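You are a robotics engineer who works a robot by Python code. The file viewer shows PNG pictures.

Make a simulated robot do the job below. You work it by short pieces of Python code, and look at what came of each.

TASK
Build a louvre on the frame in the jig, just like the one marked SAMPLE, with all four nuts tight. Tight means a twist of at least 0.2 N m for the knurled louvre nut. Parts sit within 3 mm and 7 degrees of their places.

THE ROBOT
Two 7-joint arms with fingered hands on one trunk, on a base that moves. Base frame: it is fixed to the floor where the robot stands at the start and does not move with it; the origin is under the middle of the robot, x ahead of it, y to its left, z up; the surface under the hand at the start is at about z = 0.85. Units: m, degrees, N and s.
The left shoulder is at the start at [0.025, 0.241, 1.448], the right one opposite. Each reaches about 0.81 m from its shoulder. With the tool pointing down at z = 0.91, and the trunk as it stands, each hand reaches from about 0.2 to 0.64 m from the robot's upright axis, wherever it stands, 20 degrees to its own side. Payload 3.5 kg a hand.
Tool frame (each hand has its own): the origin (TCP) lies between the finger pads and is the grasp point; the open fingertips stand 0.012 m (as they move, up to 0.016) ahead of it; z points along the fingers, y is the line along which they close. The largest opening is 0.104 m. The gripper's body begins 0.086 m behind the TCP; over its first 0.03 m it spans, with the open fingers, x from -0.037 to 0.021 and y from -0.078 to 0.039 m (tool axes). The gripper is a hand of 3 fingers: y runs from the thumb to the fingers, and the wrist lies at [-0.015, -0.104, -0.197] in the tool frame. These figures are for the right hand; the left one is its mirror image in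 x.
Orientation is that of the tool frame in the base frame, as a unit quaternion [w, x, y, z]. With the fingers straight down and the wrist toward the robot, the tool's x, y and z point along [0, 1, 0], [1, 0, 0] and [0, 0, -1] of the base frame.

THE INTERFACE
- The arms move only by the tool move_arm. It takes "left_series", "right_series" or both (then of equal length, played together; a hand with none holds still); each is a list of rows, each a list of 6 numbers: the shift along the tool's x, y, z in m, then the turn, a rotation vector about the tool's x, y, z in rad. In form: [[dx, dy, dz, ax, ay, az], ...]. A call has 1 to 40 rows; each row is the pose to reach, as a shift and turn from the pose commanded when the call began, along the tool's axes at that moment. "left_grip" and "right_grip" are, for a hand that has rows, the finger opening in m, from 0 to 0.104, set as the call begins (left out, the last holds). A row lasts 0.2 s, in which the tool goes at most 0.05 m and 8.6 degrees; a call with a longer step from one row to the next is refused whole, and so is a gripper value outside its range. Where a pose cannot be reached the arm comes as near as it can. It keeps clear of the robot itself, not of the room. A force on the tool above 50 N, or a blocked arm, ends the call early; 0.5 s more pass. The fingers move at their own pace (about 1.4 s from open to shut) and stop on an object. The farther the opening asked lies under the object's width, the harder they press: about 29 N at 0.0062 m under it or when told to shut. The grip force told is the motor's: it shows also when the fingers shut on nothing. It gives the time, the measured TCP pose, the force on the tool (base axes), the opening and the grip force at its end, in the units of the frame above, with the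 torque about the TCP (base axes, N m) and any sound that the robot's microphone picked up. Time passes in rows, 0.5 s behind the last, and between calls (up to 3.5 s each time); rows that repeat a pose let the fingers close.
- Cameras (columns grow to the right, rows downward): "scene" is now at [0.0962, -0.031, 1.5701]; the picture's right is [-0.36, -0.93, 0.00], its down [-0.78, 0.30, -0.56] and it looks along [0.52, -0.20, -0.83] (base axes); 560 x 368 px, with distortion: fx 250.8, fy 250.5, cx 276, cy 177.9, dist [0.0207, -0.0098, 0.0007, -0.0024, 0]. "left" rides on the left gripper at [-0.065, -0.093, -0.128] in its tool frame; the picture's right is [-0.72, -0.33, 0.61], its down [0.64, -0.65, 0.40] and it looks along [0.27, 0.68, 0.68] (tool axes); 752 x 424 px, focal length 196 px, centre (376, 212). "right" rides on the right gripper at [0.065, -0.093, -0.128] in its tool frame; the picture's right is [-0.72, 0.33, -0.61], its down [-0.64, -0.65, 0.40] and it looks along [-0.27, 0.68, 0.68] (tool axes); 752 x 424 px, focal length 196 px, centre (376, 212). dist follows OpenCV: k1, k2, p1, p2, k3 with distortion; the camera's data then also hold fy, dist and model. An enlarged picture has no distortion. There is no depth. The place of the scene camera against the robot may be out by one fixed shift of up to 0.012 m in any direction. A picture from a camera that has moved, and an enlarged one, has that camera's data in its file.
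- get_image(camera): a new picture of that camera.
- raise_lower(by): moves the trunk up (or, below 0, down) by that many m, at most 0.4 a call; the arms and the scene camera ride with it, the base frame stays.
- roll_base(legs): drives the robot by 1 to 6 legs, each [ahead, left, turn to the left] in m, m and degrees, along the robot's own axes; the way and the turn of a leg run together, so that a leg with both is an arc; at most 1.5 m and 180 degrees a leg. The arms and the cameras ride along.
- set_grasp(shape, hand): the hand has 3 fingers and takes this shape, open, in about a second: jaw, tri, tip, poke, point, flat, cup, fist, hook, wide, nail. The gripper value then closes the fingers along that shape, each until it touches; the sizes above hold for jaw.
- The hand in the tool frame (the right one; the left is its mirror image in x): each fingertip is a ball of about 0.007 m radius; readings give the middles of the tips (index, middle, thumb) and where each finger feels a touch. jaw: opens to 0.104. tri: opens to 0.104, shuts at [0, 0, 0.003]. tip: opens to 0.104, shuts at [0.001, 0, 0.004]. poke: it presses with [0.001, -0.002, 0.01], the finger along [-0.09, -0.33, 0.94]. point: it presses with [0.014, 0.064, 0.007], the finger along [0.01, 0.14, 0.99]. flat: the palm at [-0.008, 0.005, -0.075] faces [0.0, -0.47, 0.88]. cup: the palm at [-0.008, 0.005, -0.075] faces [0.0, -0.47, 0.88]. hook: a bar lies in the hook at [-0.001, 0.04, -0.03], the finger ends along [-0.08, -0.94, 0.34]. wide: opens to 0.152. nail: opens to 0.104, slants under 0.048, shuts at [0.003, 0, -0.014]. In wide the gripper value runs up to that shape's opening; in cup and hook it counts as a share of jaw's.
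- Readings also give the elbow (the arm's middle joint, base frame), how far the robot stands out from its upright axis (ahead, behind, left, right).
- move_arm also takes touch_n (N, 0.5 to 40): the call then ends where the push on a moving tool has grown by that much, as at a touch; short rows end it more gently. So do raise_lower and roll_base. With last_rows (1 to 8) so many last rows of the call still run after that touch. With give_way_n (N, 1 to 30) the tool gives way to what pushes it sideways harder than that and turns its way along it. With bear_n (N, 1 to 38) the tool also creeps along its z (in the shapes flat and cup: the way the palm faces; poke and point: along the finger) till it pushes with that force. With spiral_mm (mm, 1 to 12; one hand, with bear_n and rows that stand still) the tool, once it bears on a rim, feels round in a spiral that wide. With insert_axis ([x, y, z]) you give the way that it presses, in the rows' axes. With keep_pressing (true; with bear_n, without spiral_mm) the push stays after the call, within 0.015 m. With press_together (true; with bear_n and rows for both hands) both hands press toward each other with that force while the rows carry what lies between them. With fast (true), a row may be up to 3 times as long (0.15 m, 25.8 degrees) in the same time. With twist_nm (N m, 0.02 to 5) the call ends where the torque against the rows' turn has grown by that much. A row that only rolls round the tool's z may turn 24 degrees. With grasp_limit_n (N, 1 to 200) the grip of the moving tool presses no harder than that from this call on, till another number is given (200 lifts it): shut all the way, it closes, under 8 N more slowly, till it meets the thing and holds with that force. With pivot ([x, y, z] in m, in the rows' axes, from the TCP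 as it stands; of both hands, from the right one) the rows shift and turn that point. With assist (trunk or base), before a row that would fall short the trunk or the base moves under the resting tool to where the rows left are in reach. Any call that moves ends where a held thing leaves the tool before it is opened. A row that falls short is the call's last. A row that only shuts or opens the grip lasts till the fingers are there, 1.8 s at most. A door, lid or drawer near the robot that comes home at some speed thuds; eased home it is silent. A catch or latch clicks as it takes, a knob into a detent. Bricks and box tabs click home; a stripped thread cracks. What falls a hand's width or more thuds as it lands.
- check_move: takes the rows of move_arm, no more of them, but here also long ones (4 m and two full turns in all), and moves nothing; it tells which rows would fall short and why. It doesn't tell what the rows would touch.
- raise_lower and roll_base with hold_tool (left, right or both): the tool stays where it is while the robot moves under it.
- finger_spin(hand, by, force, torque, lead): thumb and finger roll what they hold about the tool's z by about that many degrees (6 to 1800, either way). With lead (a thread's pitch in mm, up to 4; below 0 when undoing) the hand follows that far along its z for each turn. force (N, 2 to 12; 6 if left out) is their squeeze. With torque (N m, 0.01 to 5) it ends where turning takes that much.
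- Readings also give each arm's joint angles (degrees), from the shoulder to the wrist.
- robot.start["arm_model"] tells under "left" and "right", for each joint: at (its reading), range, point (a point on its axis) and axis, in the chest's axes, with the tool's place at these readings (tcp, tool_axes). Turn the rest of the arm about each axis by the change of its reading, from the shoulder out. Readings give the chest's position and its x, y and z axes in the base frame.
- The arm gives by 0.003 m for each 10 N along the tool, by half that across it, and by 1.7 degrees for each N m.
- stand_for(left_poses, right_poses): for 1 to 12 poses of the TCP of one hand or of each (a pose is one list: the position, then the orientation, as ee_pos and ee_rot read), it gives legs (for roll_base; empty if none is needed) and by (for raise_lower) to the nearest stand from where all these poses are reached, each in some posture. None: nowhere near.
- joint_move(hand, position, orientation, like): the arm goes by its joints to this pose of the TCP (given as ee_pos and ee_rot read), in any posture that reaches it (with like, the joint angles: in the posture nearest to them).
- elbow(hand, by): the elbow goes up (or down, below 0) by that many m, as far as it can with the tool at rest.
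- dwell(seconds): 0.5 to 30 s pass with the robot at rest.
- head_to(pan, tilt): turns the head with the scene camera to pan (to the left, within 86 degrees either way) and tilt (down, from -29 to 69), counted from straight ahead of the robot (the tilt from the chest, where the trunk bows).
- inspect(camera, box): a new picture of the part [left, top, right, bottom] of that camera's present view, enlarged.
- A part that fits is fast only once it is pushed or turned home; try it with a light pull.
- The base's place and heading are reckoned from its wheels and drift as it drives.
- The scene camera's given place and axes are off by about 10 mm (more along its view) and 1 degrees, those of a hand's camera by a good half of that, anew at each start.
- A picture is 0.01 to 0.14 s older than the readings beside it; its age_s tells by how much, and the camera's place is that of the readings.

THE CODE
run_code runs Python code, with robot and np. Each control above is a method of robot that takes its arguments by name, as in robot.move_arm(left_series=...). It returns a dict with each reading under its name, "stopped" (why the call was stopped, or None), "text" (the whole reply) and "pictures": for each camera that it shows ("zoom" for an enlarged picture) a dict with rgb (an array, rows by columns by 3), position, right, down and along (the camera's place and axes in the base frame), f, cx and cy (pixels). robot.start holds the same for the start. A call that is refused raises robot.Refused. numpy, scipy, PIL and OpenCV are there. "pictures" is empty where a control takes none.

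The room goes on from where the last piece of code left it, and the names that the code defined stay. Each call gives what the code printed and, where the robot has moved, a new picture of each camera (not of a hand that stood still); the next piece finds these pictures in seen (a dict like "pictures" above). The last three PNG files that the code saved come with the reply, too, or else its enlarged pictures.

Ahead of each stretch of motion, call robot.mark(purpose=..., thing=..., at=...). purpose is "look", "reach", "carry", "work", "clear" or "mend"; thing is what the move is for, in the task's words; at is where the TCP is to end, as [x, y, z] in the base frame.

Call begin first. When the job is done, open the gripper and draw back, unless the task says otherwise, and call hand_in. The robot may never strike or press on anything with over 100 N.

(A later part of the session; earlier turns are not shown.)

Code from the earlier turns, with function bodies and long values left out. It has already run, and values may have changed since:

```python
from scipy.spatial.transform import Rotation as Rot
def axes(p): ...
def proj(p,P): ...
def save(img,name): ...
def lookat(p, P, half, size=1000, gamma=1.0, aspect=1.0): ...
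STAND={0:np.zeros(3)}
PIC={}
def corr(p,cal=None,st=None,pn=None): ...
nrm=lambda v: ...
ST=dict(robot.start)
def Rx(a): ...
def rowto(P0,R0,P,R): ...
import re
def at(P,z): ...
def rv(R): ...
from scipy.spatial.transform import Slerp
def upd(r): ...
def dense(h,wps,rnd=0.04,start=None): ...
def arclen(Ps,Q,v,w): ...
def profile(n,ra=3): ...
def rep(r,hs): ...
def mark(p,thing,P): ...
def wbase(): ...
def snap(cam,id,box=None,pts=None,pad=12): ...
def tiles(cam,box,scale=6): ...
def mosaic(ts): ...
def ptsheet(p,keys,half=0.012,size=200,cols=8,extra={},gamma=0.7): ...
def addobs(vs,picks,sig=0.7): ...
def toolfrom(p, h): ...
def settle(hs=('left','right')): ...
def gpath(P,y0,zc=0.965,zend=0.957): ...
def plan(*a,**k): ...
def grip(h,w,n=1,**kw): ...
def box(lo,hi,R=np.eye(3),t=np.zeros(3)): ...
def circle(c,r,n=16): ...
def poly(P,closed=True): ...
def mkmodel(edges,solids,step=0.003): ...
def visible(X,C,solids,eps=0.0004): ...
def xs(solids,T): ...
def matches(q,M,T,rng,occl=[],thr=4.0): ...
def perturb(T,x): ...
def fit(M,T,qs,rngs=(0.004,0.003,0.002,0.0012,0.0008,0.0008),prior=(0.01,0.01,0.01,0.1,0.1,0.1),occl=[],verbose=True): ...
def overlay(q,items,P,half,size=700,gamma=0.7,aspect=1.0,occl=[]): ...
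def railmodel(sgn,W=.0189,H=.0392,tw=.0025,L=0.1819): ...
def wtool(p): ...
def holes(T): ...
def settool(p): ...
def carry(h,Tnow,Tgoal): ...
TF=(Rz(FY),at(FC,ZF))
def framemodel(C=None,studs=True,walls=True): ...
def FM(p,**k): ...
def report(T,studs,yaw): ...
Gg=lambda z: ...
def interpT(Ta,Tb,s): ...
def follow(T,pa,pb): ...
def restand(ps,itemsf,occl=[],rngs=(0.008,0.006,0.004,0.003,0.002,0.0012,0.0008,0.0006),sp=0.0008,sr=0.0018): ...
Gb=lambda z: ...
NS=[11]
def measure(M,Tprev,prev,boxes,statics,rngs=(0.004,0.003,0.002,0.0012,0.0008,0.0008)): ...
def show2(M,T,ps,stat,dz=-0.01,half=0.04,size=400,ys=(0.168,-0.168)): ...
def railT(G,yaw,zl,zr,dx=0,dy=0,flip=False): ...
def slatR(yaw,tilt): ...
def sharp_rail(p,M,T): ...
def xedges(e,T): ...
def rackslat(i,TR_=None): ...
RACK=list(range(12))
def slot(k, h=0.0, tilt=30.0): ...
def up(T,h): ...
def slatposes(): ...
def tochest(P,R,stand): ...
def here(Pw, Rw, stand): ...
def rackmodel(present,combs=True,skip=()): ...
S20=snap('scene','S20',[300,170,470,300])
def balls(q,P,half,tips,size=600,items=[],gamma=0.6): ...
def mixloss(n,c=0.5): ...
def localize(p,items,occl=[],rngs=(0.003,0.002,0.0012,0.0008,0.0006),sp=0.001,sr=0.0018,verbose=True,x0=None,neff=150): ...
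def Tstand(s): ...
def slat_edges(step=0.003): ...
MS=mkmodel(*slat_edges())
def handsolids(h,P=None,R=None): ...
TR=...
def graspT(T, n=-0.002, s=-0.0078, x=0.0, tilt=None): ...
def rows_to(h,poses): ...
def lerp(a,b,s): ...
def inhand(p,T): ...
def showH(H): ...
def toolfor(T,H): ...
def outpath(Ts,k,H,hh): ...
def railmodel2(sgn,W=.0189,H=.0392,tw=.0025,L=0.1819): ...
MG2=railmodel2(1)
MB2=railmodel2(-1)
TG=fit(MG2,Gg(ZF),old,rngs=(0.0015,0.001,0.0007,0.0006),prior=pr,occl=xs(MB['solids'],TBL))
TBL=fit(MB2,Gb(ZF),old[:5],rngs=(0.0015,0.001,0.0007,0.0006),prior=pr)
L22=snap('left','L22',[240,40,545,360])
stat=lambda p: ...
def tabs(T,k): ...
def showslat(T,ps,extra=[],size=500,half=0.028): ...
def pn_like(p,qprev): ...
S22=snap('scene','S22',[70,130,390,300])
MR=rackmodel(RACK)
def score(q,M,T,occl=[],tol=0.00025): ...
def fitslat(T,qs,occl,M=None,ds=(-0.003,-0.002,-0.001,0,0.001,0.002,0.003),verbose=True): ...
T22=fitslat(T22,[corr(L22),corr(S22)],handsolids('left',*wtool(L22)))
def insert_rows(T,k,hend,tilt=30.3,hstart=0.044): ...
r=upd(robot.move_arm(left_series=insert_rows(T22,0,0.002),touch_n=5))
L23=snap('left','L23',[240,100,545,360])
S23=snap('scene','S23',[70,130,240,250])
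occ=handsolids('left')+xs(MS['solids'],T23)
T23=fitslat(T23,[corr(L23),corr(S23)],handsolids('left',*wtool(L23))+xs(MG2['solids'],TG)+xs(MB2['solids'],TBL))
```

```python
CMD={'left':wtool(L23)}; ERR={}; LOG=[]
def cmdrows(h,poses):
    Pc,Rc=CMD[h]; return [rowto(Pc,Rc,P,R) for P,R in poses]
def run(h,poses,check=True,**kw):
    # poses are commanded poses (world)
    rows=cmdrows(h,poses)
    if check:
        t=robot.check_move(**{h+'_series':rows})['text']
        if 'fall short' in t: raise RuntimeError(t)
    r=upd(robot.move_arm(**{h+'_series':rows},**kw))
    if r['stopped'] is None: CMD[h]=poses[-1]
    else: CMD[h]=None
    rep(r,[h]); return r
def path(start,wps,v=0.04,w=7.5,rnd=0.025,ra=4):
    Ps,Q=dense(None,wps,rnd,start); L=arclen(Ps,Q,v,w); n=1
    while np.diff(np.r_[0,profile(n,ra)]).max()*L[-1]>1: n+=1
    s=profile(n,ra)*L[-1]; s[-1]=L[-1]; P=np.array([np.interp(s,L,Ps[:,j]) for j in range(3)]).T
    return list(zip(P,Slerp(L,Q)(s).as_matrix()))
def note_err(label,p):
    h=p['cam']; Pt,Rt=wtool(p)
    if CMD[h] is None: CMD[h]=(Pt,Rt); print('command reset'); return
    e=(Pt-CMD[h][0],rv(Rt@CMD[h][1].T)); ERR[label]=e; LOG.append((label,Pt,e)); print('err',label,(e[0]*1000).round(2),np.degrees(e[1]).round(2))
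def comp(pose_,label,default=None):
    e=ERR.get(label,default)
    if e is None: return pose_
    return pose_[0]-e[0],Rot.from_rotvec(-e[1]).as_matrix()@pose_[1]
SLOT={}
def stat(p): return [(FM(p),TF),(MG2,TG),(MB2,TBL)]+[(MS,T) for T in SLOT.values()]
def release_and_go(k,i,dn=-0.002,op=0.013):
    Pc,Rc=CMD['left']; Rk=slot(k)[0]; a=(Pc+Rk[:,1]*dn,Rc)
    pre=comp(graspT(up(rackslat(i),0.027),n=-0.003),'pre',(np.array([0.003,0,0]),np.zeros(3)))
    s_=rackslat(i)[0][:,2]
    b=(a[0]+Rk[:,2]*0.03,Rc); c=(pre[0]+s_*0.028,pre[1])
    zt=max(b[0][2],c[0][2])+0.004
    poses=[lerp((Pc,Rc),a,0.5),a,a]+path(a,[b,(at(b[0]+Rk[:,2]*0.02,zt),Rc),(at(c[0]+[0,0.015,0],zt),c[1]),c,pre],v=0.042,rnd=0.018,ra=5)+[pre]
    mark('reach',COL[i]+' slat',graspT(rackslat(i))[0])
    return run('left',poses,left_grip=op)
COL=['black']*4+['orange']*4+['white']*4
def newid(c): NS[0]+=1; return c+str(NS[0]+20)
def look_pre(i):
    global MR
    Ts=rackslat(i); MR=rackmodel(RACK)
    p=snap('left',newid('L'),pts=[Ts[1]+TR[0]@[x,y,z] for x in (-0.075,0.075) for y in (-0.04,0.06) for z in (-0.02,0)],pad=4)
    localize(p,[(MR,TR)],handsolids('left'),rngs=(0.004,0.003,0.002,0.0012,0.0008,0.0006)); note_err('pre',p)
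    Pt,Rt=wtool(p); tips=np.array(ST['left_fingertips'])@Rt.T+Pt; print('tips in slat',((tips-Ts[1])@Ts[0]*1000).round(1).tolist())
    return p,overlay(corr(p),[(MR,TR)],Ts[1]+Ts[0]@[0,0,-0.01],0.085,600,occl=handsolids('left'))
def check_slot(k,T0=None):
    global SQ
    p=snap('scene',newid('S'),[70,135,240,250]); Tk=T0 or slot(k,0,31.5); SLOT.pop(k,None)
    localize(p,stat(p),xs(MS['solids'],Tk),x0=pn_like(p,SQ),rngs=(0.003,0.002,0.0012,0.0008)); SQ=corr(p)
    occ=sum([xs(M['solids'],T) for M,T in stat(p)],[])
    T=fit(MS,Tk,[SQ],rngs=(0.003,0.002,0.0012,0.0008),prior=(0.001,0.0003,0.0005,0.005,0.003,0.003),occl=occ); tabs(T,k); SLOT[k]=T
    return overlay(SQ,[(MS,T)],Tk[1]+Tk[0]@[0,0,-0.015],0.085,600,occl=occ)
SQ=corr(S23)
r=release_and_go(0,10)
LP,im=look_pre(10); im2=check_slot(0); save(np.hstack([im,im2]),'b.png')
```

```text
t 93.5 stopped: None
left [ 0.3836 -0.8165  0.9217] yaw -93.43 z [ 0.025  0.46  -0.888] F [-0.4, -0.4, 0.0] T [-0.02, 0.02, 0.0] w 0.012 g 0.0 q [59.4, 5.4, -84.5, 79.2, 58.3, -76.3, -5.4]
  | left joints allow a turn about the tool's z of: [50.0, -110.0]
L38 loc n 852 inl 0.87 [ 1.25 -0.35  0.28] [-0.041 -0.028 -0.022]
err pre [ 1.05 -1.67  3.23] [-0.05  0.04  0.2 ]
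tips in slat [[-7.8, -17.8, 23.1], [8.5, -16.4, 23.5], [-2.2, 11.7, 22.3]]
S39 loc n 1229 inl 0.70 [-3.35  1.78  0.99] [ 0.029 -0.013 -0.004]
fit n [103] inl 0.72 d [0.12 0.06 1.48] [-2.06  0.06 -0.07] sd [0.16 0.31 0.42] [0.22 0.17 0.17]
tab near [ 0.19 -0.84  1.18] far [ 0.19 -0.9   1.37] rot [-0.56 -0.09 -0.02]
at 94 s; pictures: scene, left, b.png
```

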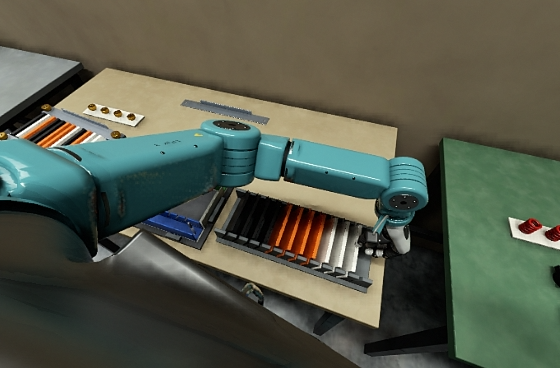

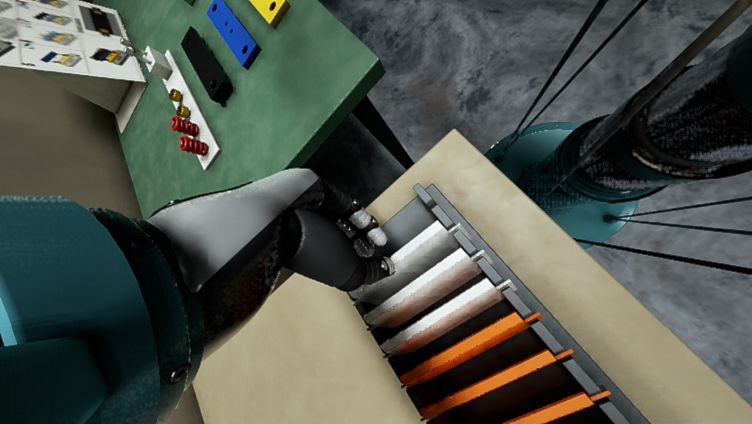

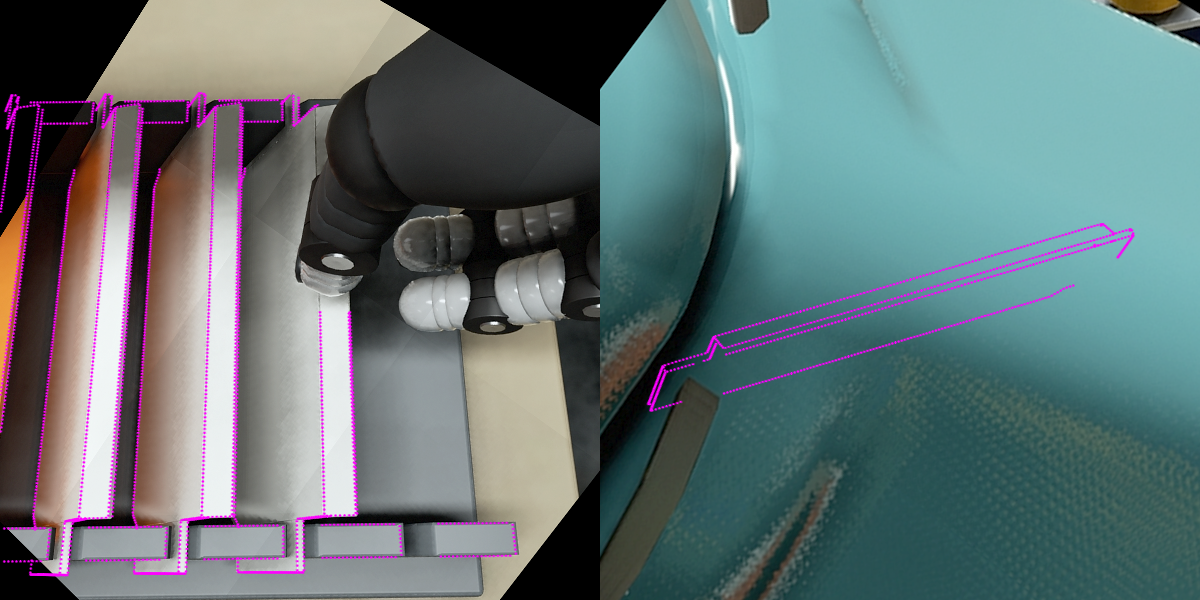

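```python
SLOT[0]=slot(0,0,31.5); SLOT[0]=(SLOT[0][0],SLOT[0][1]+TF[0]@[0.0015,0,0]); SQ=corr(S23)
def grab(i,sd=-0.007):
    Ts=rackslat(i); a=comp(graspT(up(Ts,0.024),n=-0.003,s=sd),'pre'); b=comp(graspT(Ts,n=-0.003,s=sd),'pre')
    r=run('left',[lerp(a,b,s) for s in np.r_[0,profile(6,2)]],touch_n=3)
    assert r['stopped'] is None
    c=(b[0]+Ts[0][:,1]*0.001,b[1]); r=run('left',[c]*3,left_grip=0.0); print(ST['left_fingertips'])
    assert ST['left_grip_force']>20 and len(ST.get('left_touch',[]))>=2
    p=snap('left',newid('L'),pts=[Ts[1]+TR[0]@[x,y,z] for x in (-0.075,0.075) for y in (-0.04,0.05) for z in (-0.02,0)],pad=4)
    localize(p,[(rackmodel(RACK,skip=(i,)),TR)],handsolids('left')); note_err('grip',p)
    T=fit(MS,Ts,[corr(p)],rngs=(0.002,0.0012,0.0008,0.0006),prior=(0.001,0.0005,0.0005,0.03,0.01,0.01),occl=handsolids('left')+xs(rackmodel([j for j in RACK if j!=i])['solids'],TR),verbose=False)
    H=inhand(p,T); showH(H); RACK.remove(i)
    return p,T,H
DH=[np.eye(3)]
def take_to(i,k,H,hh=0.048):
    Ts=rackslat(i); H2=(DH[0]@H[0],H[1])
    ex=(Ts[0],Ts[1]+TR[0]@Rx(30.5)@[0,0,0.047]); mid=(Ts[0],at(ex[1]+TR[0]@[0,-0.005,0],0.976)); Tk=slot(k,0.08,30.3)
    dflt=(np.array([-0.002,0,0.001]),np.zeros(3))
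    wp=[comp(toolfor(ex,H),'grip'),comp(toolfor(mid,H),'grip'),comp(toolfor((Tk[0],at(Tk[1]+[0,-0.008,0],0.977)),H2),'hover',dflt),comp(toolfor(slot(k,hh+0.022,30.3),H2),'hover',dflt),comp(toolfor(slot(k,hh,30.3),H2),'hover',dflt)]
    mark('carry',COL[i]+' slat',toolfor(slot(k),H)[0])
    poses=path(CMD['left'],wp,v=0.04,rnd=0.018,ra=6)
    r=run('left',poses+[poses[-1]]); assert r['stopped'] is None
def look_slat(k,T,prev,label,rails=False,newslot=None):
    global SQ
    Tk=slot(k)
    p=snap('left',newid('L'),pts=[Tk[1]+TF[0]@[x,y,z] for x in (-0.1,0.1) for y in (-0.09,0.06) for z in (-0.045,0.0,0.04)],pad=2)
    s=snap('scene',newid('S'),[70,130,250,250])
    T=follow(T,prev,p); occ=handsolids('left')+xs(MS['solids'],T)
    localize(p,stat(p),occ,rngs=(0.004,0.003,0.002,0.0012,0.0008,0.0006)); localize(s,stat(s),occ,x0=pn_like(s,SQ),sp=0.0015); SQ=corr(s)
    note_err(label,p); T=follow(T,dict(p,id='none'),p)
    oc=handsolids('left',*wtool(p))+sum([xs(M['solids'],T_) for M,T_ in stat(p)],[])
    T=fitslat(T,[corr(p),SQ],oc,ds=(-0.0025,-0.0012,0,0.0012,0.0025)); H=inhand(p,T); showH(H); tabs(T,k)
    save(np.hstack([overlay(corr(p),[(MS,T)]+stat(p),T[1]+T[0]@[g*0.06,0,-0.035],0.035,430,occl=handsolids('left')) for g in (-1,1)]+[overlay(SQ,[(MS,T)]+stat(s),T[1]+T[0]@[0,0,-0.04],0.085,640,aspect=430/640,occl=handsolids('left'))]),'b.png')
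    return p,T,H
LG,Tg_,Hg=grab(10); take_to(10,1,Hg); LH,Th,Hh=look_slat(1,Tg_,LG,'hover')
```

```text
t 95.4 stopped: None
left [ 0.3863 -0.8012  0.8966] yaw -93.93 z [ 0.031  0.461 -0.887] F [-0.4, 0.6, -0.7] T [-0.01, 0.02, 0.02] w 0.0119 g 0.1 q [57.2, 7.4, -85.5, 78.4, 57.1, -73.4, -7.6]
  | left joints allow a turn about the tool's z of: [50.0, -100.0]
t 96.4 stopped: None
left [ 0.3863 -0.7992  0.8972] yaw -93.93 z [ 0.031  0.461 -0.887] F [-0.8, 3.3, 1.6] T [0.08, -0.01, -0.01] w 0.0 g 29.2 q [57.2, 7.5, -85.5, 78.5, 57.0, -73.5, -7.6]
  | left_mean force: [0.08, 0.92, 0.76]
  | left_touch: [[-0.0061, 0.0003, 0.0013], [0.0113, 0.0006, 0.0026], [0.0, -0.0021, 0.0031]]
  | right_mean force: [-0.01, 0.28, 0.25]
  | left joints allow a turn about the tool's z of: [50.0, -100.0]
[[-0.0049, 0.0037, 0.0029], [0.0105, 0.0048, 0.0035], [-0.0005, -0.0067, 0.0026]]
L40 loc n 435 inl 0.90 [-0.16 -0.11 -0.86] [-0.046 -0.019 -0.029]
err grip [ 0.58 -0.99  1.43] [-0.07  0.08 -0.12]
in hand t [ 0.51 -2.11 -4.35] rot [ 3.24 -0.17 -0.64]
t 102.2 stopped: None
left [ 0.4283 -0.1605  0.942 ] yaw -93.99 z [ 0.027  0.451 -0.892] F [0.8, 0.0, -0.2] T [0.01, 0.02, -0.01] w 0.0 g 28.6 q [44.3, 89.8, -79.2, 77.3, 111.7, -55.5, -102.1]
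  | left_touch: [[-0.0062, 0.0021, 0.0037], [0.0096, 0.0008, 0.002], [-0.0006, -0.0006, 0.0032]]
  | left joints allow a turn about the tool's z of: [120.0, -40.0]
L41 loc n 1465 inl 0.73 [0.15 0.58 0.04] [0.036 0.06  0.045]
S42 loc n 2225 inl 0.92 [-3.17  1.51  0.33] [ 0.026 -0.03   0.047]
err hover [-0.19  0.01 -0.24] [-0.21  0.22  0.18]
starts [(np.float64(-1.4), [228, 115]), (np.float64(-0.8), [236, 170]), (np.float64(-0.8), [237, 172]), (np.float64(-0.5), [241, 152]), (np.float64(1.0), [230, 73])]
in hand t [ 0.43  0.35 -5.69] rot [ 3.46 -0.47  0.93]
tab near [ 1.34 -1.46 48.85] far [ 1.29 -4.79 47.8 ] rot [ 0.29  0.49 -1.54]
at 102 s; pictures: scene, left, b.png
```

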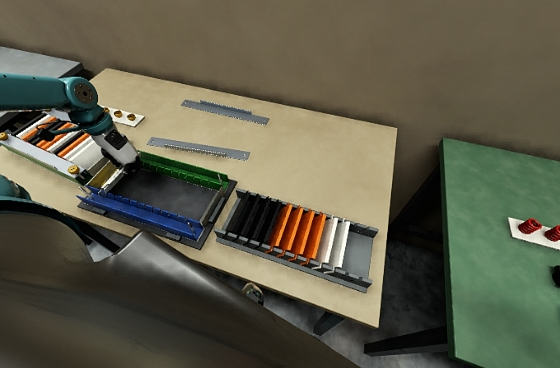

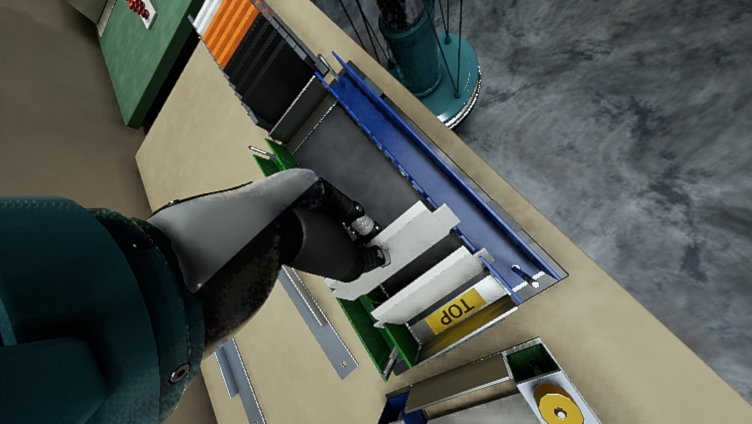

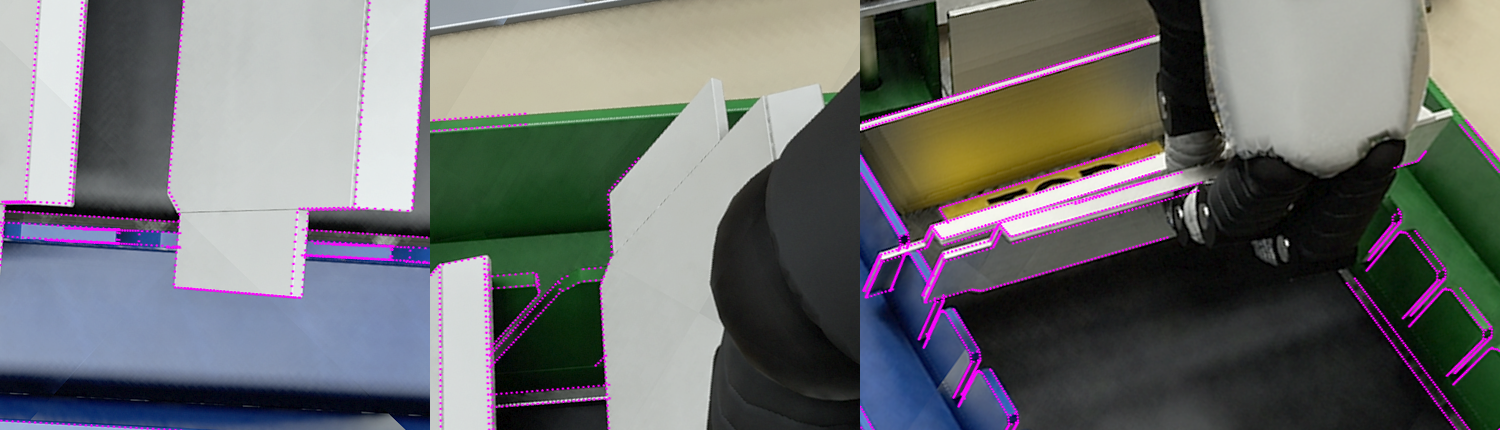

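```python
def insert(k,H,hend,hstart=0.0425,tilt=30.3,dx=0.0):
    def g(h):
        T=slot(k,h,tilt); return comp(toolfor((T[0],T[1]+TF[0][:,0]*dx),H),'hover')
    a=g(hstart); poses=[lerp(CMD['left'],a,0.6),a]
    poses+=[g(h) for h in np.linspace(hstart,hend,int(np.ceil((hstart-hend)/0.0045))+1)[1:]]
    return run('left',poses,touch_n=5)
r=insert(1,Hh,0.0045); LI,Ti,Hi=look_slat(1,Th,LH,'in')
```

```text
t 103.8 stopped: stopped in row 6 (left hand): the force on the tool changed by as much as was asked; the commanded pose now lies on the row's line, as far along as the tool got
left [ 0.4272 -0.1522  0.9331] yaw -93.25 z [ 0.043  0.449 -0.893] F [0.1, 1.1, 0.0] T [0.03, 0.06, -0.06] w 0.0 g 29.2 q [42.9, 89.4, -80.2, 75.1, 114.3, -52.6, -104.9]
  | left_touch: [[-0.0049, 0.0022, 0.0023], [0.0114, 0.0006, 0.0023], [0.0004, 0.0, 0.003]]
  | left joints allow a turn about the tool's z of: [120.0, -40.0]
  | stopped in row 6 (left hand): the force on the tool changed by as much as was asked; the commanded pose now lies on the row's line, as far along as the tool got
L43 loc n 1414 inl 0.71 [ 0.61  0.64 -0.37] [-0.095  0.039  0.03 ]
S44 loc n 2233 inl 0.92 [-2.82  2.41  0.09] [ 0.    -0.027  0.057]
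command reset
starts [(np.float64(-1.6), [219, 90]), (np.float64(-1.0), [233, 144]), (np.float64(-1.0), [231, 147]), (np.float64(-0.4), [237, 131]), (np.float64(1.4), [217, 69])]
in hand t [ 1.5   0.76 -5.94] rot [ 5.42  0.88 -0.59]
tab near [ 2.2  -0.55 33.1 ] far [ 2.12  2.27 36.66] rot [ 2.22 -1.64  1.3 ]
at 104 s; pictures: scene, left, b.png
```

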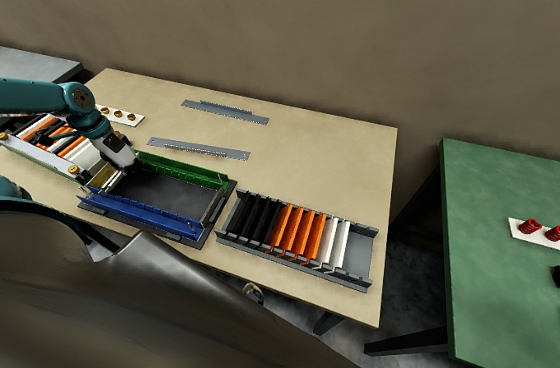

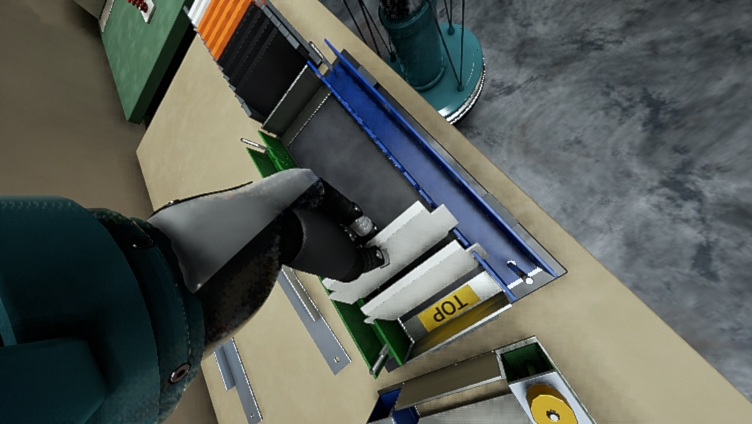

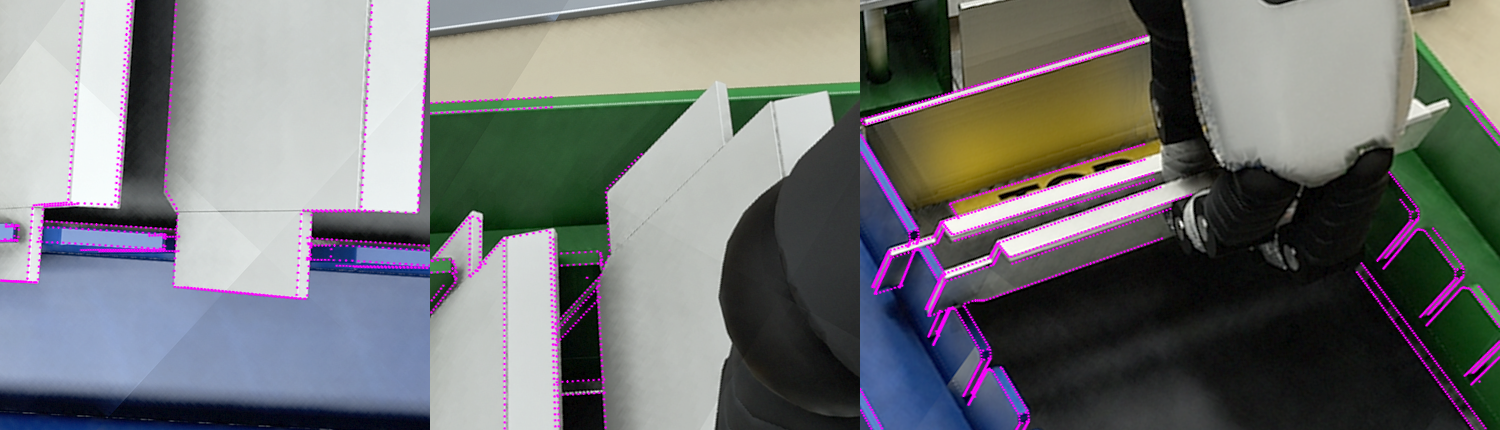

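```python
def withH(p,H):
    Pt,Rt=wtool(p); return Rt@H[0],Rt@H[1]+Pt
tabs(withH(LI,Hh),1); tabs(withH(L23,inhand(L22,T22)),0)
Tk=slot(1)
v=[lookat(corr(LI),Tk[1]+Tk[0]@[0.062,0,-0.012],0.016,600,0.7)['rgb'],lookat(corr(LH),Th[1]+Th[0]@[0.062,0,-0.04],0.03,600,0.7)['rgb']]
save(np.hstack(v),'b.png')
```

```text
tab near [ 0.09 -0.05 34.16] far [ 0.09 -0.68 34.98] rot [ 0.28 -0.38 -0.29]
tab near [1.49 0.45 1.59] far [1.49 0.46 1.87] rot [ 0.23 -0.13  0.  ]
at 104 s; pictures: b.png
```

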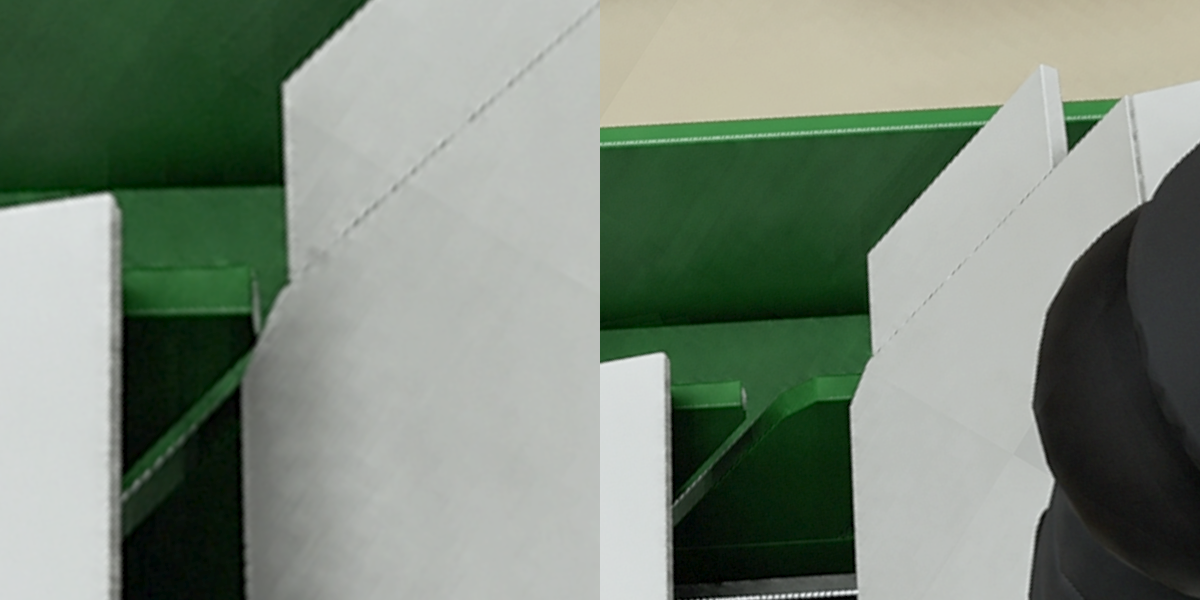

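```python
YOFF=[0.0,0.0005]   # slot middles, near and far, across the slat
def slotc(k,h=0.0,tilt=30.3,dx=0.0):
    R,t=slot(k,h,tilt); Rk=slot(k)[0]
    dR=Rot.from_rotvec(Rk[:,2]*(YOFF[1]-YOFF[0])/0.124).as_matrix()
    return dR@R,t+Rk[:,1]*np.mean(YOFF)+Rk[:,0]*dx
ERR['now']=(np.zeros(3),np.zeros(3))
def insert(k,H,hend,hstart=0.0425,lab='hover',tn=9,dx=0.0):
    g=lambda h: comp(toolfor(slotc(k,h,dx=dx),H),lab)
    a=g(hstart); poses=[lerp(CMD['left'],a,0.6),a]; h=hstart
    while h>hend+1e-6:
        h=max(hend,h-(0.0025 if 0.030<h<0.0401 else 0.0045)); poses.append(g(h))
    return run('left',poses,touch_n=tn)
r=insert(1,Hi,0.0045,hstart=0.0355,lab='now'); LI2,Ti2,Hi2=look_slat(1,Ti,LI,'in')
```

```text
t 106.4 stopped: None
left [ 0.4263 -0.1359  0.9062] yaw -93.21 z [ 0.007  0.422 -0.907] F [-0.3, 0.7, 1.0] T [0.07, 0.03, -0.03] w 0.0 g 29.3 q [40.9, 83.3, -80.3, 62.8, 120.2, -56.0, -113.4]
  | left_touch: [[-0.0051, 0.002, 0.0024], [0.0111, 0.0013, 0.0026], [-0.0007, -0.0002, 0.0027]]
  | left joints allow a turn about the tool's z of: [100.0, -50.0]
L45 loc n 1437 inl 0.71 [0.33 0.3  0.69] [-0.001  0.06   0.027]
S46 loc n 2225 inl 0.92 [-3.15  1.74  0.26] [ 0.018 -0.038  0.047]
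err in [-0.16 -0.99  0.4 ] [0.07 0.13 0.42]
starts [(np.float64(-2.1), [167, 146]), (np.float64(-1.4), [168, 137]), (np.float64(-1.0), [166, 136]), (np.float64(0.2), [172, 82]), (np.float64(2.2), [163, 98])]
in hand t [ 1.6  -0.05 -6.97] rot [ 5.15 -0.43 -0.85]
tab near [-1.23 -0.45  8.09] far [-1.29  1.01  4.52] rot [0.09 1.65 0.67]
at 106 s; pictures: scene, left, b.png
```

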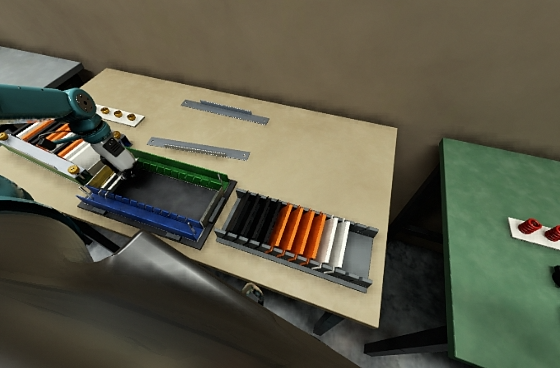

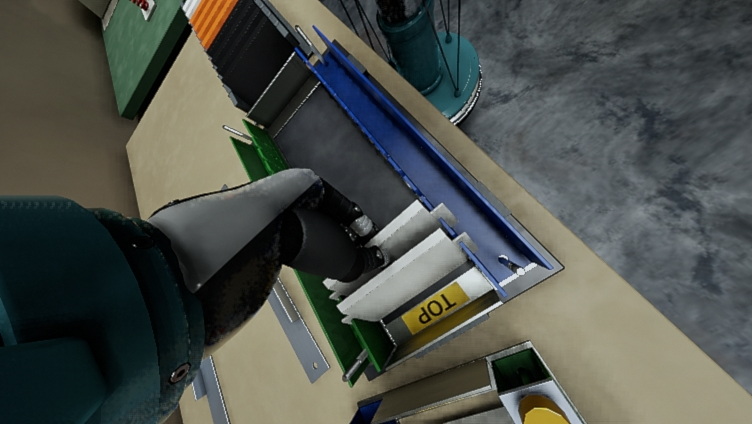

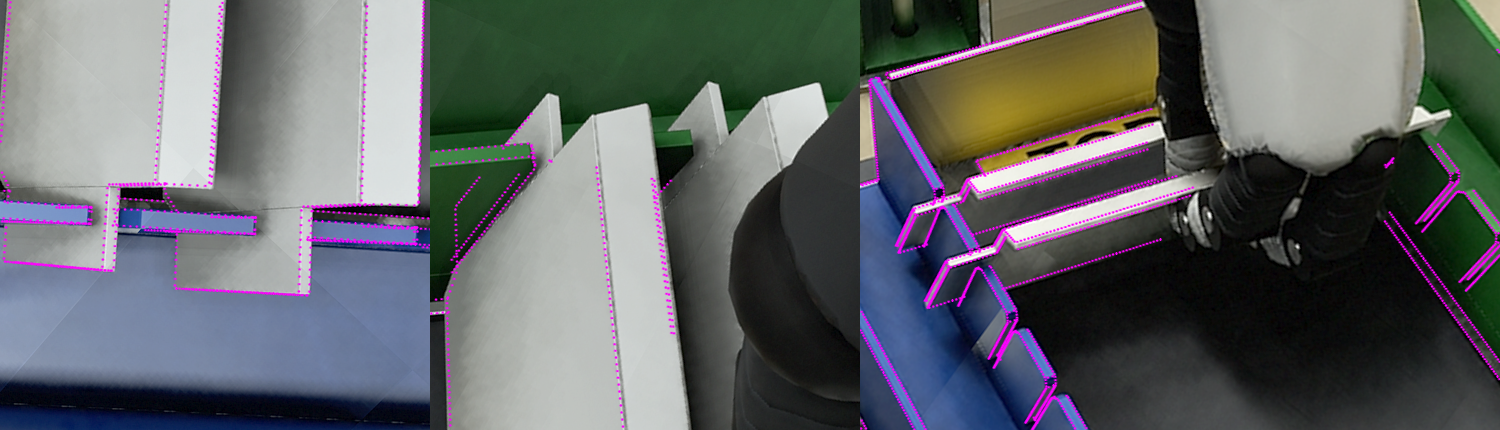

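```python
def release_and_go(k,i,dn=-0.003,op=0.0125,ds=0.001):
    Pc,Rc=CMD['left']; Rk=slot(k)[0]; a=(Pc+Rk[:,1]*dn+Rk[:,2]*ds,Rc)
    pre=comp(graspT(up(rackslat(i),0.026),n=-0.003),'pre')
    s_=rackslat(i)[0][:,2]
    b=(a[0]+Rk[:,2]*0.026,Rc); c=(pre[0]+s_*0.024,pre[1])
    zt=max(b[0][2],c[0][2])+0.006
    poses=[a,a,a]+path(a,[b,(at(b[0]+Rk[:,2]*0.02,zt),Rc),(at(c[0]+[0,0.012,0],zt),c[1]),c,pre],v=0.042,rnd=0.016,ra=5)+[pre]
    mark('reach',COL[i]+' slat',graspT(rackslat(i))[0])
    r=run('left',poses,left_grip=op); SLOT[k]=slotc(k,0,31.5); return r
r=release_and_go(1,9)
LP,im=look_pre(9); save(im,'b.png')
```

```text
t 111.8 stopped: None
left [ 0.3902 -0.7852  0.9156] yaw -93.24 z [ 0.026  0.462 -0.887] F [-0.6, 0.5, 0.1] T [-0.02, -0.02, -0.01] w 0.0148 g 0.1 q [56.2, 10.9, -81.4, 84.3, 55.7, -78.0, -7.2]
  | left joints allow a turn about the tool's z of: [60.0, -120.0]
L47 loc n 879 inl 0.86 [1.   0.11 1.12] [-0.027 -0.063  0.061]
err pre [ 4.15 -1.11  0.31] [ 0.13 -0.14  0.58]
tips in slat [[-2.7, -17.2, 14.7], [14.5, -17.1, 16.0], [3.4, 9.8, 16.0]]
at 112 s; pictures: scene, left, b.png
```

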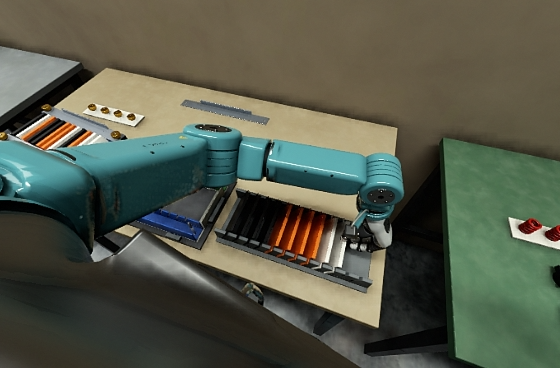

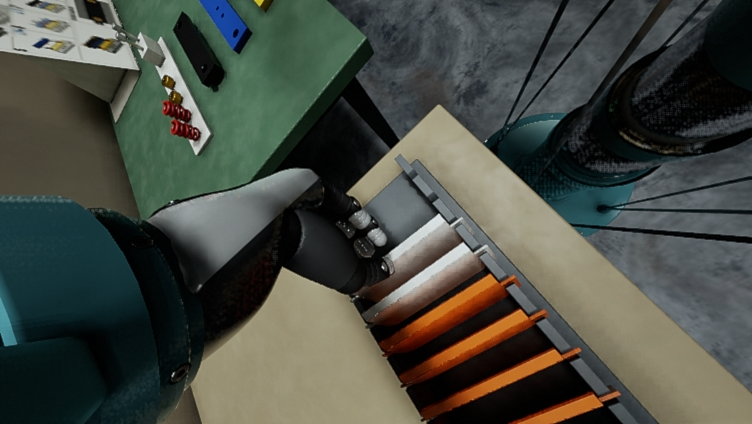

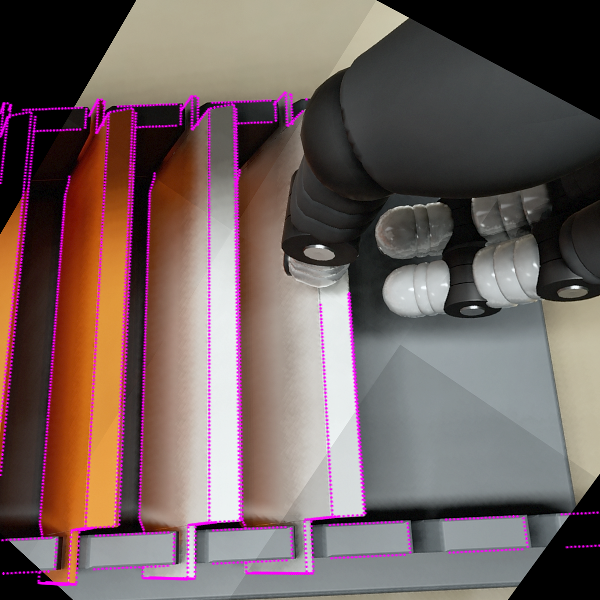

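```python
ERR['hover']=ERR['in']
def run(h,poses,check=True,**kw):
    rows=cmdrows(h,poses)
    if check:
        t=robot.check_move(**{h+'_series':rows})['text']
        if 'fall short' in t: raise RuntimeError(t)
    r=upd(robot.move_arm(**{h+'_series':rows},**kw))
    if r['stopped'] is None: CMD[h]=poses[-1]
    else:
        m=re.search(r'row (\d+)',r['stopped']); j=max(0,min(len(poses)-1,int(m.group(1))-2)) if m else -1
        CMD[h]=(None,poses[j][1])
    rep(r,[h]); return r
LASTE={'left':np.zeros(3),'right':np.zeros(3)}
def note_err(label,p):
    h=p['cam']; Pt,Rt=wtool(p)
    if CMD[h][0] is None: CMD[h]=(Pt-LASTE[h],CMD[h][1]); print('command reset')
    e=(Pt-CMD[h][0],rv(Rt@CMD[h][1].T)); ERR[label]=e; LASTE[h]=e[0]; LOG.append((label,Pt,e)); print('err',label,(e[0]*1000).round(2),np.degrees(e[1]).round(2))
HF=[np.array([3.2,-0.8,1.1]),-0.0002]
def take_to(i,k,H,hh=0.048):
    Ts=rackslat(i); H2=(Rot.from_euler('xyz',HF[0],degrees=True).as_matrix()@np.diag([1,-1,-1.]),np.array([H[1][0],HF[1],H[1][2]-0.001]))
    ex=(Ts[0],Ts[1]+TR[0]@Rx(30.5)@[0,0,0.047]); mid=(Ts[0],at(ex[1]+TR[0]@[0,-0.005,0],0.976)); Tk=slotc(k,0.08)
    wp=[comp(toolfor(ex,H),'grip'),comp(toolfor(mid,H),'grip'),comp(toolfor((Tk[0],at(Tk[1]+[0,-0.008,0],0.977)),H2),'hover'),comp(toolfor(slotc(k,hh+0.022),H2),'hover'),comp(toolfor(slotc(k,hh),H2),'hover')]
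    mark('carry',COL[i]+' slat',toolfor(slot(k),H)[0])
    poses=path(CMD['left'],wp,v=0.04,rnd=0.018,ra=6)
    r=run('left',poses+[poses[-1]]); assert r['stopped'] is None
LG,Tg_,Hg=grab(9); take_to(9,4,Hg); LH,Th,Hh=look_slat(4,Tg_,LG,'hover')
```

```text
t 113.8 stopped: None
left [ 0.3889 -0.772   0.8974] yaw -93.96 z [ 0.026  0.462 -0.887] F [-0.7, 0.3, -0.2] T [-0.02, 0.02, 0.01] w 0.0148 g 0.0 q [54.3, 12.7, -82.0, 84.3, 55.1, -75.8, -9.0]
  | left joints allow a turn about the tool's z of: [60.0, -100.0]
t 114.8 stopped: None
left [ 0.3891 -0.7709  0.8982] yaw -93.96 z [ 0.026  0.462 -0.887] F [0.0, 0.4, 0.5] T [0.03, 0.02, -0.02] w 0.0025 g 29.2 q [55.1, 13.0, -83.1, 84.5, 55.8, -75.1, -8.5]
  | left_mean force: [0.11, -0.17, 0.2]
  | left_touch: [[-0.0056, 0.001, -0.0007], [0.0114, -0.0018, 0.0033], [0.001, -0.0028, 0.0026]]
  | right_mean force: [0.41, 0.27, 0.0]
  | left joints allow a turn about the tool's z of: [60.0, -100.0]
[[-0.0062, 0.0052, 0.0029], [0.0108, 0.005, 0.0032], [-0.001, -0.0089, 0.0025]]
L48 loc n 515 inl 0.84 [1.18 0.27 0.94] [-0.054 -0.092  0.02 ]
err grip [ 3.71 -0.9   0.19] [0.19 0.11 0.15]
in hand t [ 0.25 -1.88 -2.19] rot [ 4.    0.13 -0.52]
t 119.8 stopped: None
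left [ 0.4235 -0.2326  0.9457] yaw -92.86 z [ 0.045  0.456 -0.889] F [0.6, 0.9, -1.3] T [-0.03, 0.01, -0.02] w 0.0013 g 29.1 q [41.1, 91.9, -75.2, 94.9, 100.1, -50.1, -81.6]
  | left_touch: [[-0.0045, 0.0005, 0.0009], [0.0118, -0.0013, 0.0025], [0.0, -0.0018, 0.0009]]
  | left joints allow a turn about the tool's z of: [140.0, -30.0]
L49 loc n 1604 inl 0.65 [ 1.18  0.69 -0.29] [ 0.    -0.042 -0.009]
S50 loc n 2410 inl 0.87 [-3.26  1.88  0.32] [ 0.001 -0.034  0.046]
err hover [ 0.24 -0.27  0.75] [0.17 0.07 0.38]
starts [(np.float64(-1.7), [212, 100]), (np.float64(-1.2), [218, 139]), (np.float64(-0.4), [227, 158]), (np.float64(-0.3), [227, 158]), (np.float64(1.0), [218, 76])]
in hand t [ 0.78 -1.3  -4.36] rot [ 2.78  1.49 -5.71]
tab near [ 3.12 -5.83 46.9 ] far [ 2.08  9.57 51.28] rot [-0.09 -2.02  7.14]
at 120 s; pictures: scene, left, b.png
```

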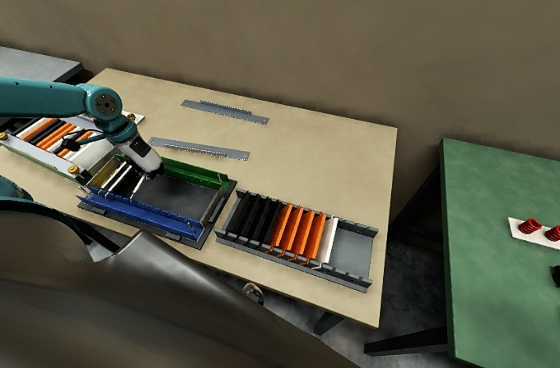

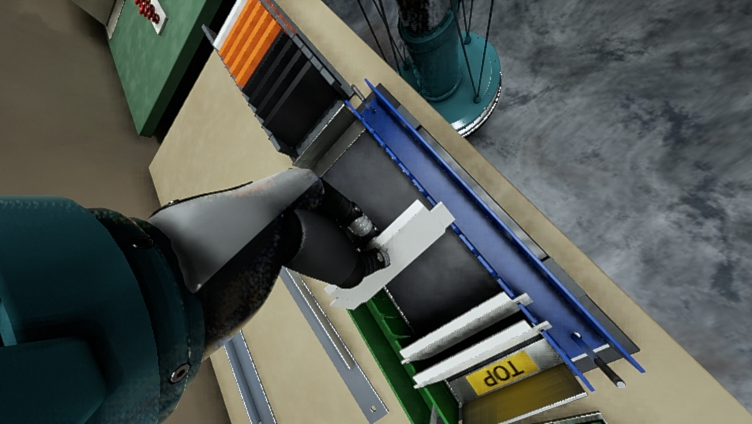

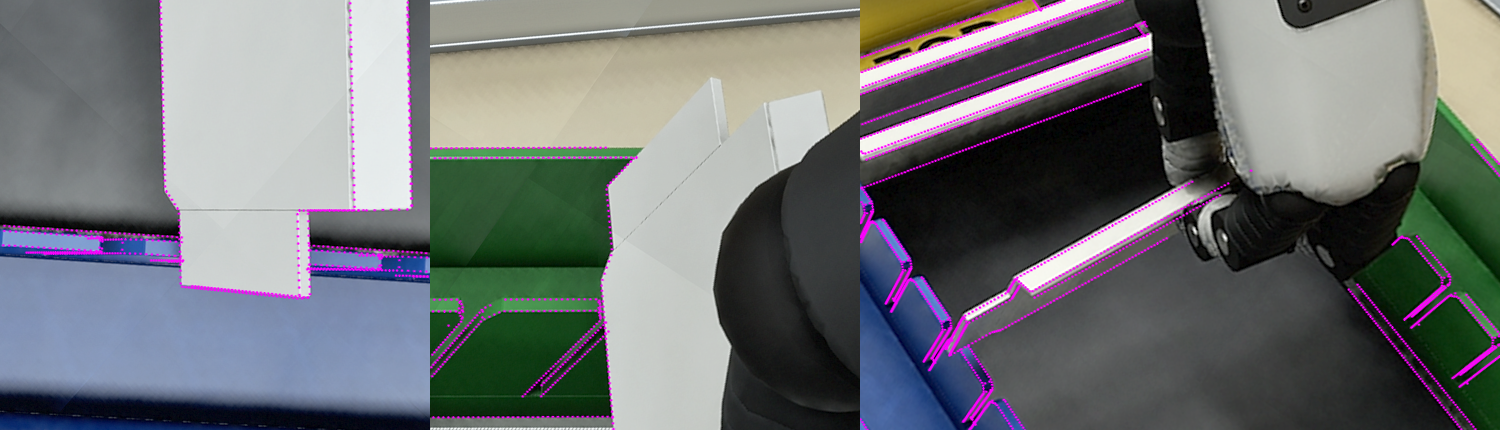

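```python
def align(k,H,h=0.0425,lab='hover'):
    a=comp(toolfor(slotc(k,h),H),lab); return run('left',[lerp(CMD['left'],a,s) for s in (0.3,0.7,1,1)])
r=align(4,Hh); LH,Th,Hh=look_slat(4,Th,LH,'hover')
```

```text
t 120.8 stopped: None
left [ 0.4237 -0.2328  0.9399] yaw -97.61 z [ 0.001  0.464 -0.886] F [0.6, -0.1, -0.5] T [-0.03, -0.01, 0.0] w 0.0013 g 29.4 q [41.9, 87.8, -73.9, 90.2, 99.9, -58.2, -86.3]
  | left_touch: [[-0.0046, 0.0008, 0.0008], [0.0118, -0.0009, 0.0019], [-0.0003, -0.0024, 0.0009]]
  | left joints allow a turn about the tool's z of: [130.0, -40.0]
L51 loc n 1607 inl 0.65 [ 0.2   0.97 -0.47] [-0.071 -0.058 -0.008]
S52 loc n 2428 inl 0.86 [-3.23  2.13  0.36] [-0.013 -0.036  0.045]
err hover [ 1.05 -1.28  0.81] [0.1 0.  0.4]
starts [(np.float64(-1.6), [221, 125]), (np.float64(-1.3), [223, 141]), (np.float64(-0.5), [227, 160]), (np.float64(-0.0), [230, 108]), (np.float64(1.1), [217, 79])]
in hand t [ 0.72 -1.29 -4.39] rot [ 2.85  1.39 -5.56]
tab near [ 0.76 -0.91 43.12] far [ 0.76 -0.63 43.01] rot [0.3  0.05 0.13]
at 121 s; pictures: scene, left, b.png
```

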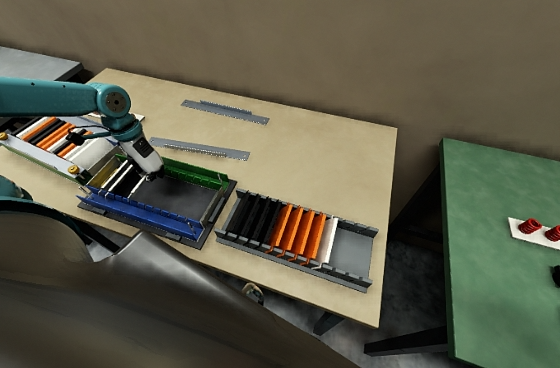

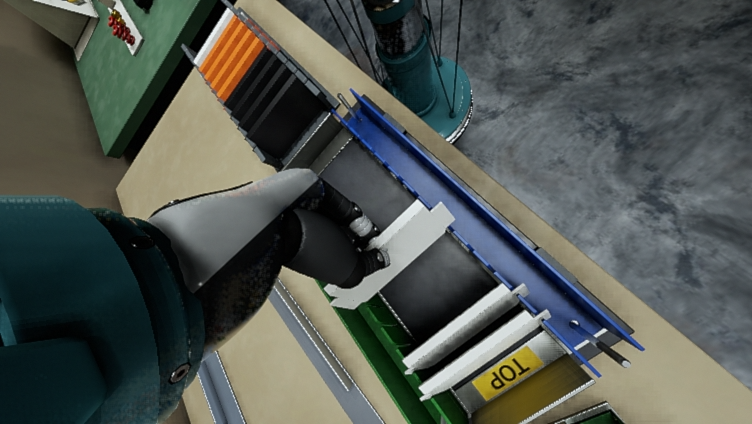

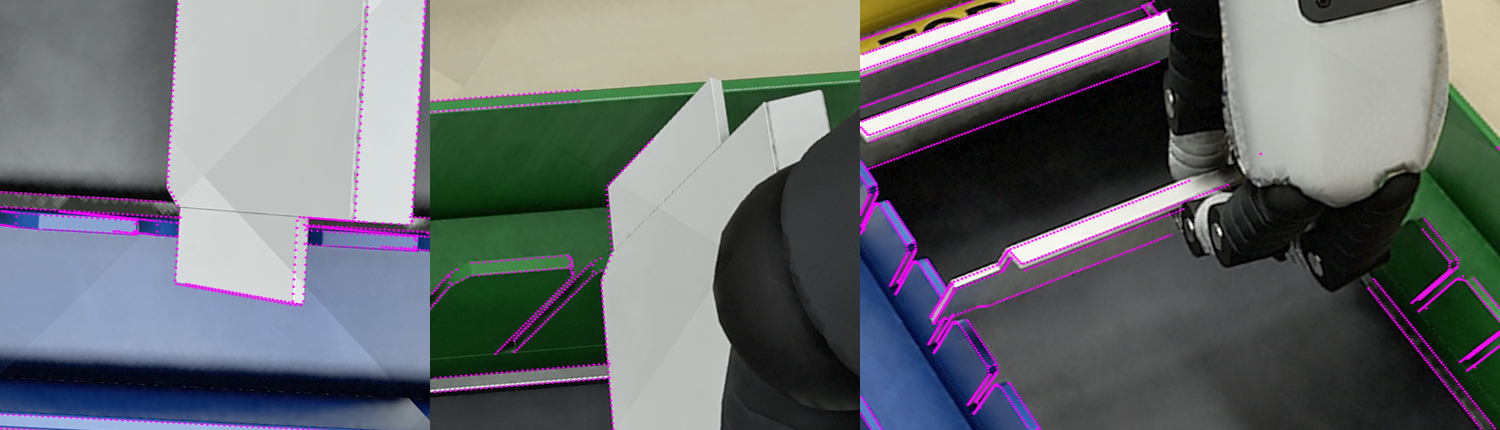

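```python
r=insert(4,Hh,0.002,hstart=0.041); LI,Ti,Hi=look_slat(4,Th,LH,'in')
```

```text
t 123.6 stopped: None
left [ 0.4233 -0.2101  0.9054] yaw -97.49 z [ 0.001  0.463 -0.886] F [0.1, -0.2, 0.2] T [0.01, -0.03, 0.04] w 0.0021 g 29.5 q [38.9, 84.0, -75.4, 81.4, 102.9, -54.8, -93.4]
  | left_touch: [[-0.0047, 0.0011, 0.0017], [0.0078, 0.0004, 0.0019], [-0.0006, -0.002, 0.002]]
  | left joints allow a turn about the tool's z of: [130.0, -40.0]
L53 loc n 1689 inl 0.67 [ 0.81 -0.05  0.48] [-0.023  0.003  0.031]
S54 loc n 2364 inl 0.86 [-3.24  2.3   0.49] [-0.029 -0.034  0.041]
err in [ 0.44 -1.17  0.97] [0.16 0.12 0.52]
starts [(np.float64(-1.9), [213, 135]), (np.float64(-1.2), [216, 144]), (np.float64(-0.4), [219, 141]), (np.float64(-0.1), [217, 141]), (np.float64(3.2), [199, 83])]
in hand t [ 0.21 -1.23 -4.19] rot [ 2.67  0.42 -5.41]
tab near [-2.01  0.16  3.14] far [-2.04  0.33  0.7 ] rot [0.17 1.13 0.08]
at 124 s; pictures: scene, left, b.png
```

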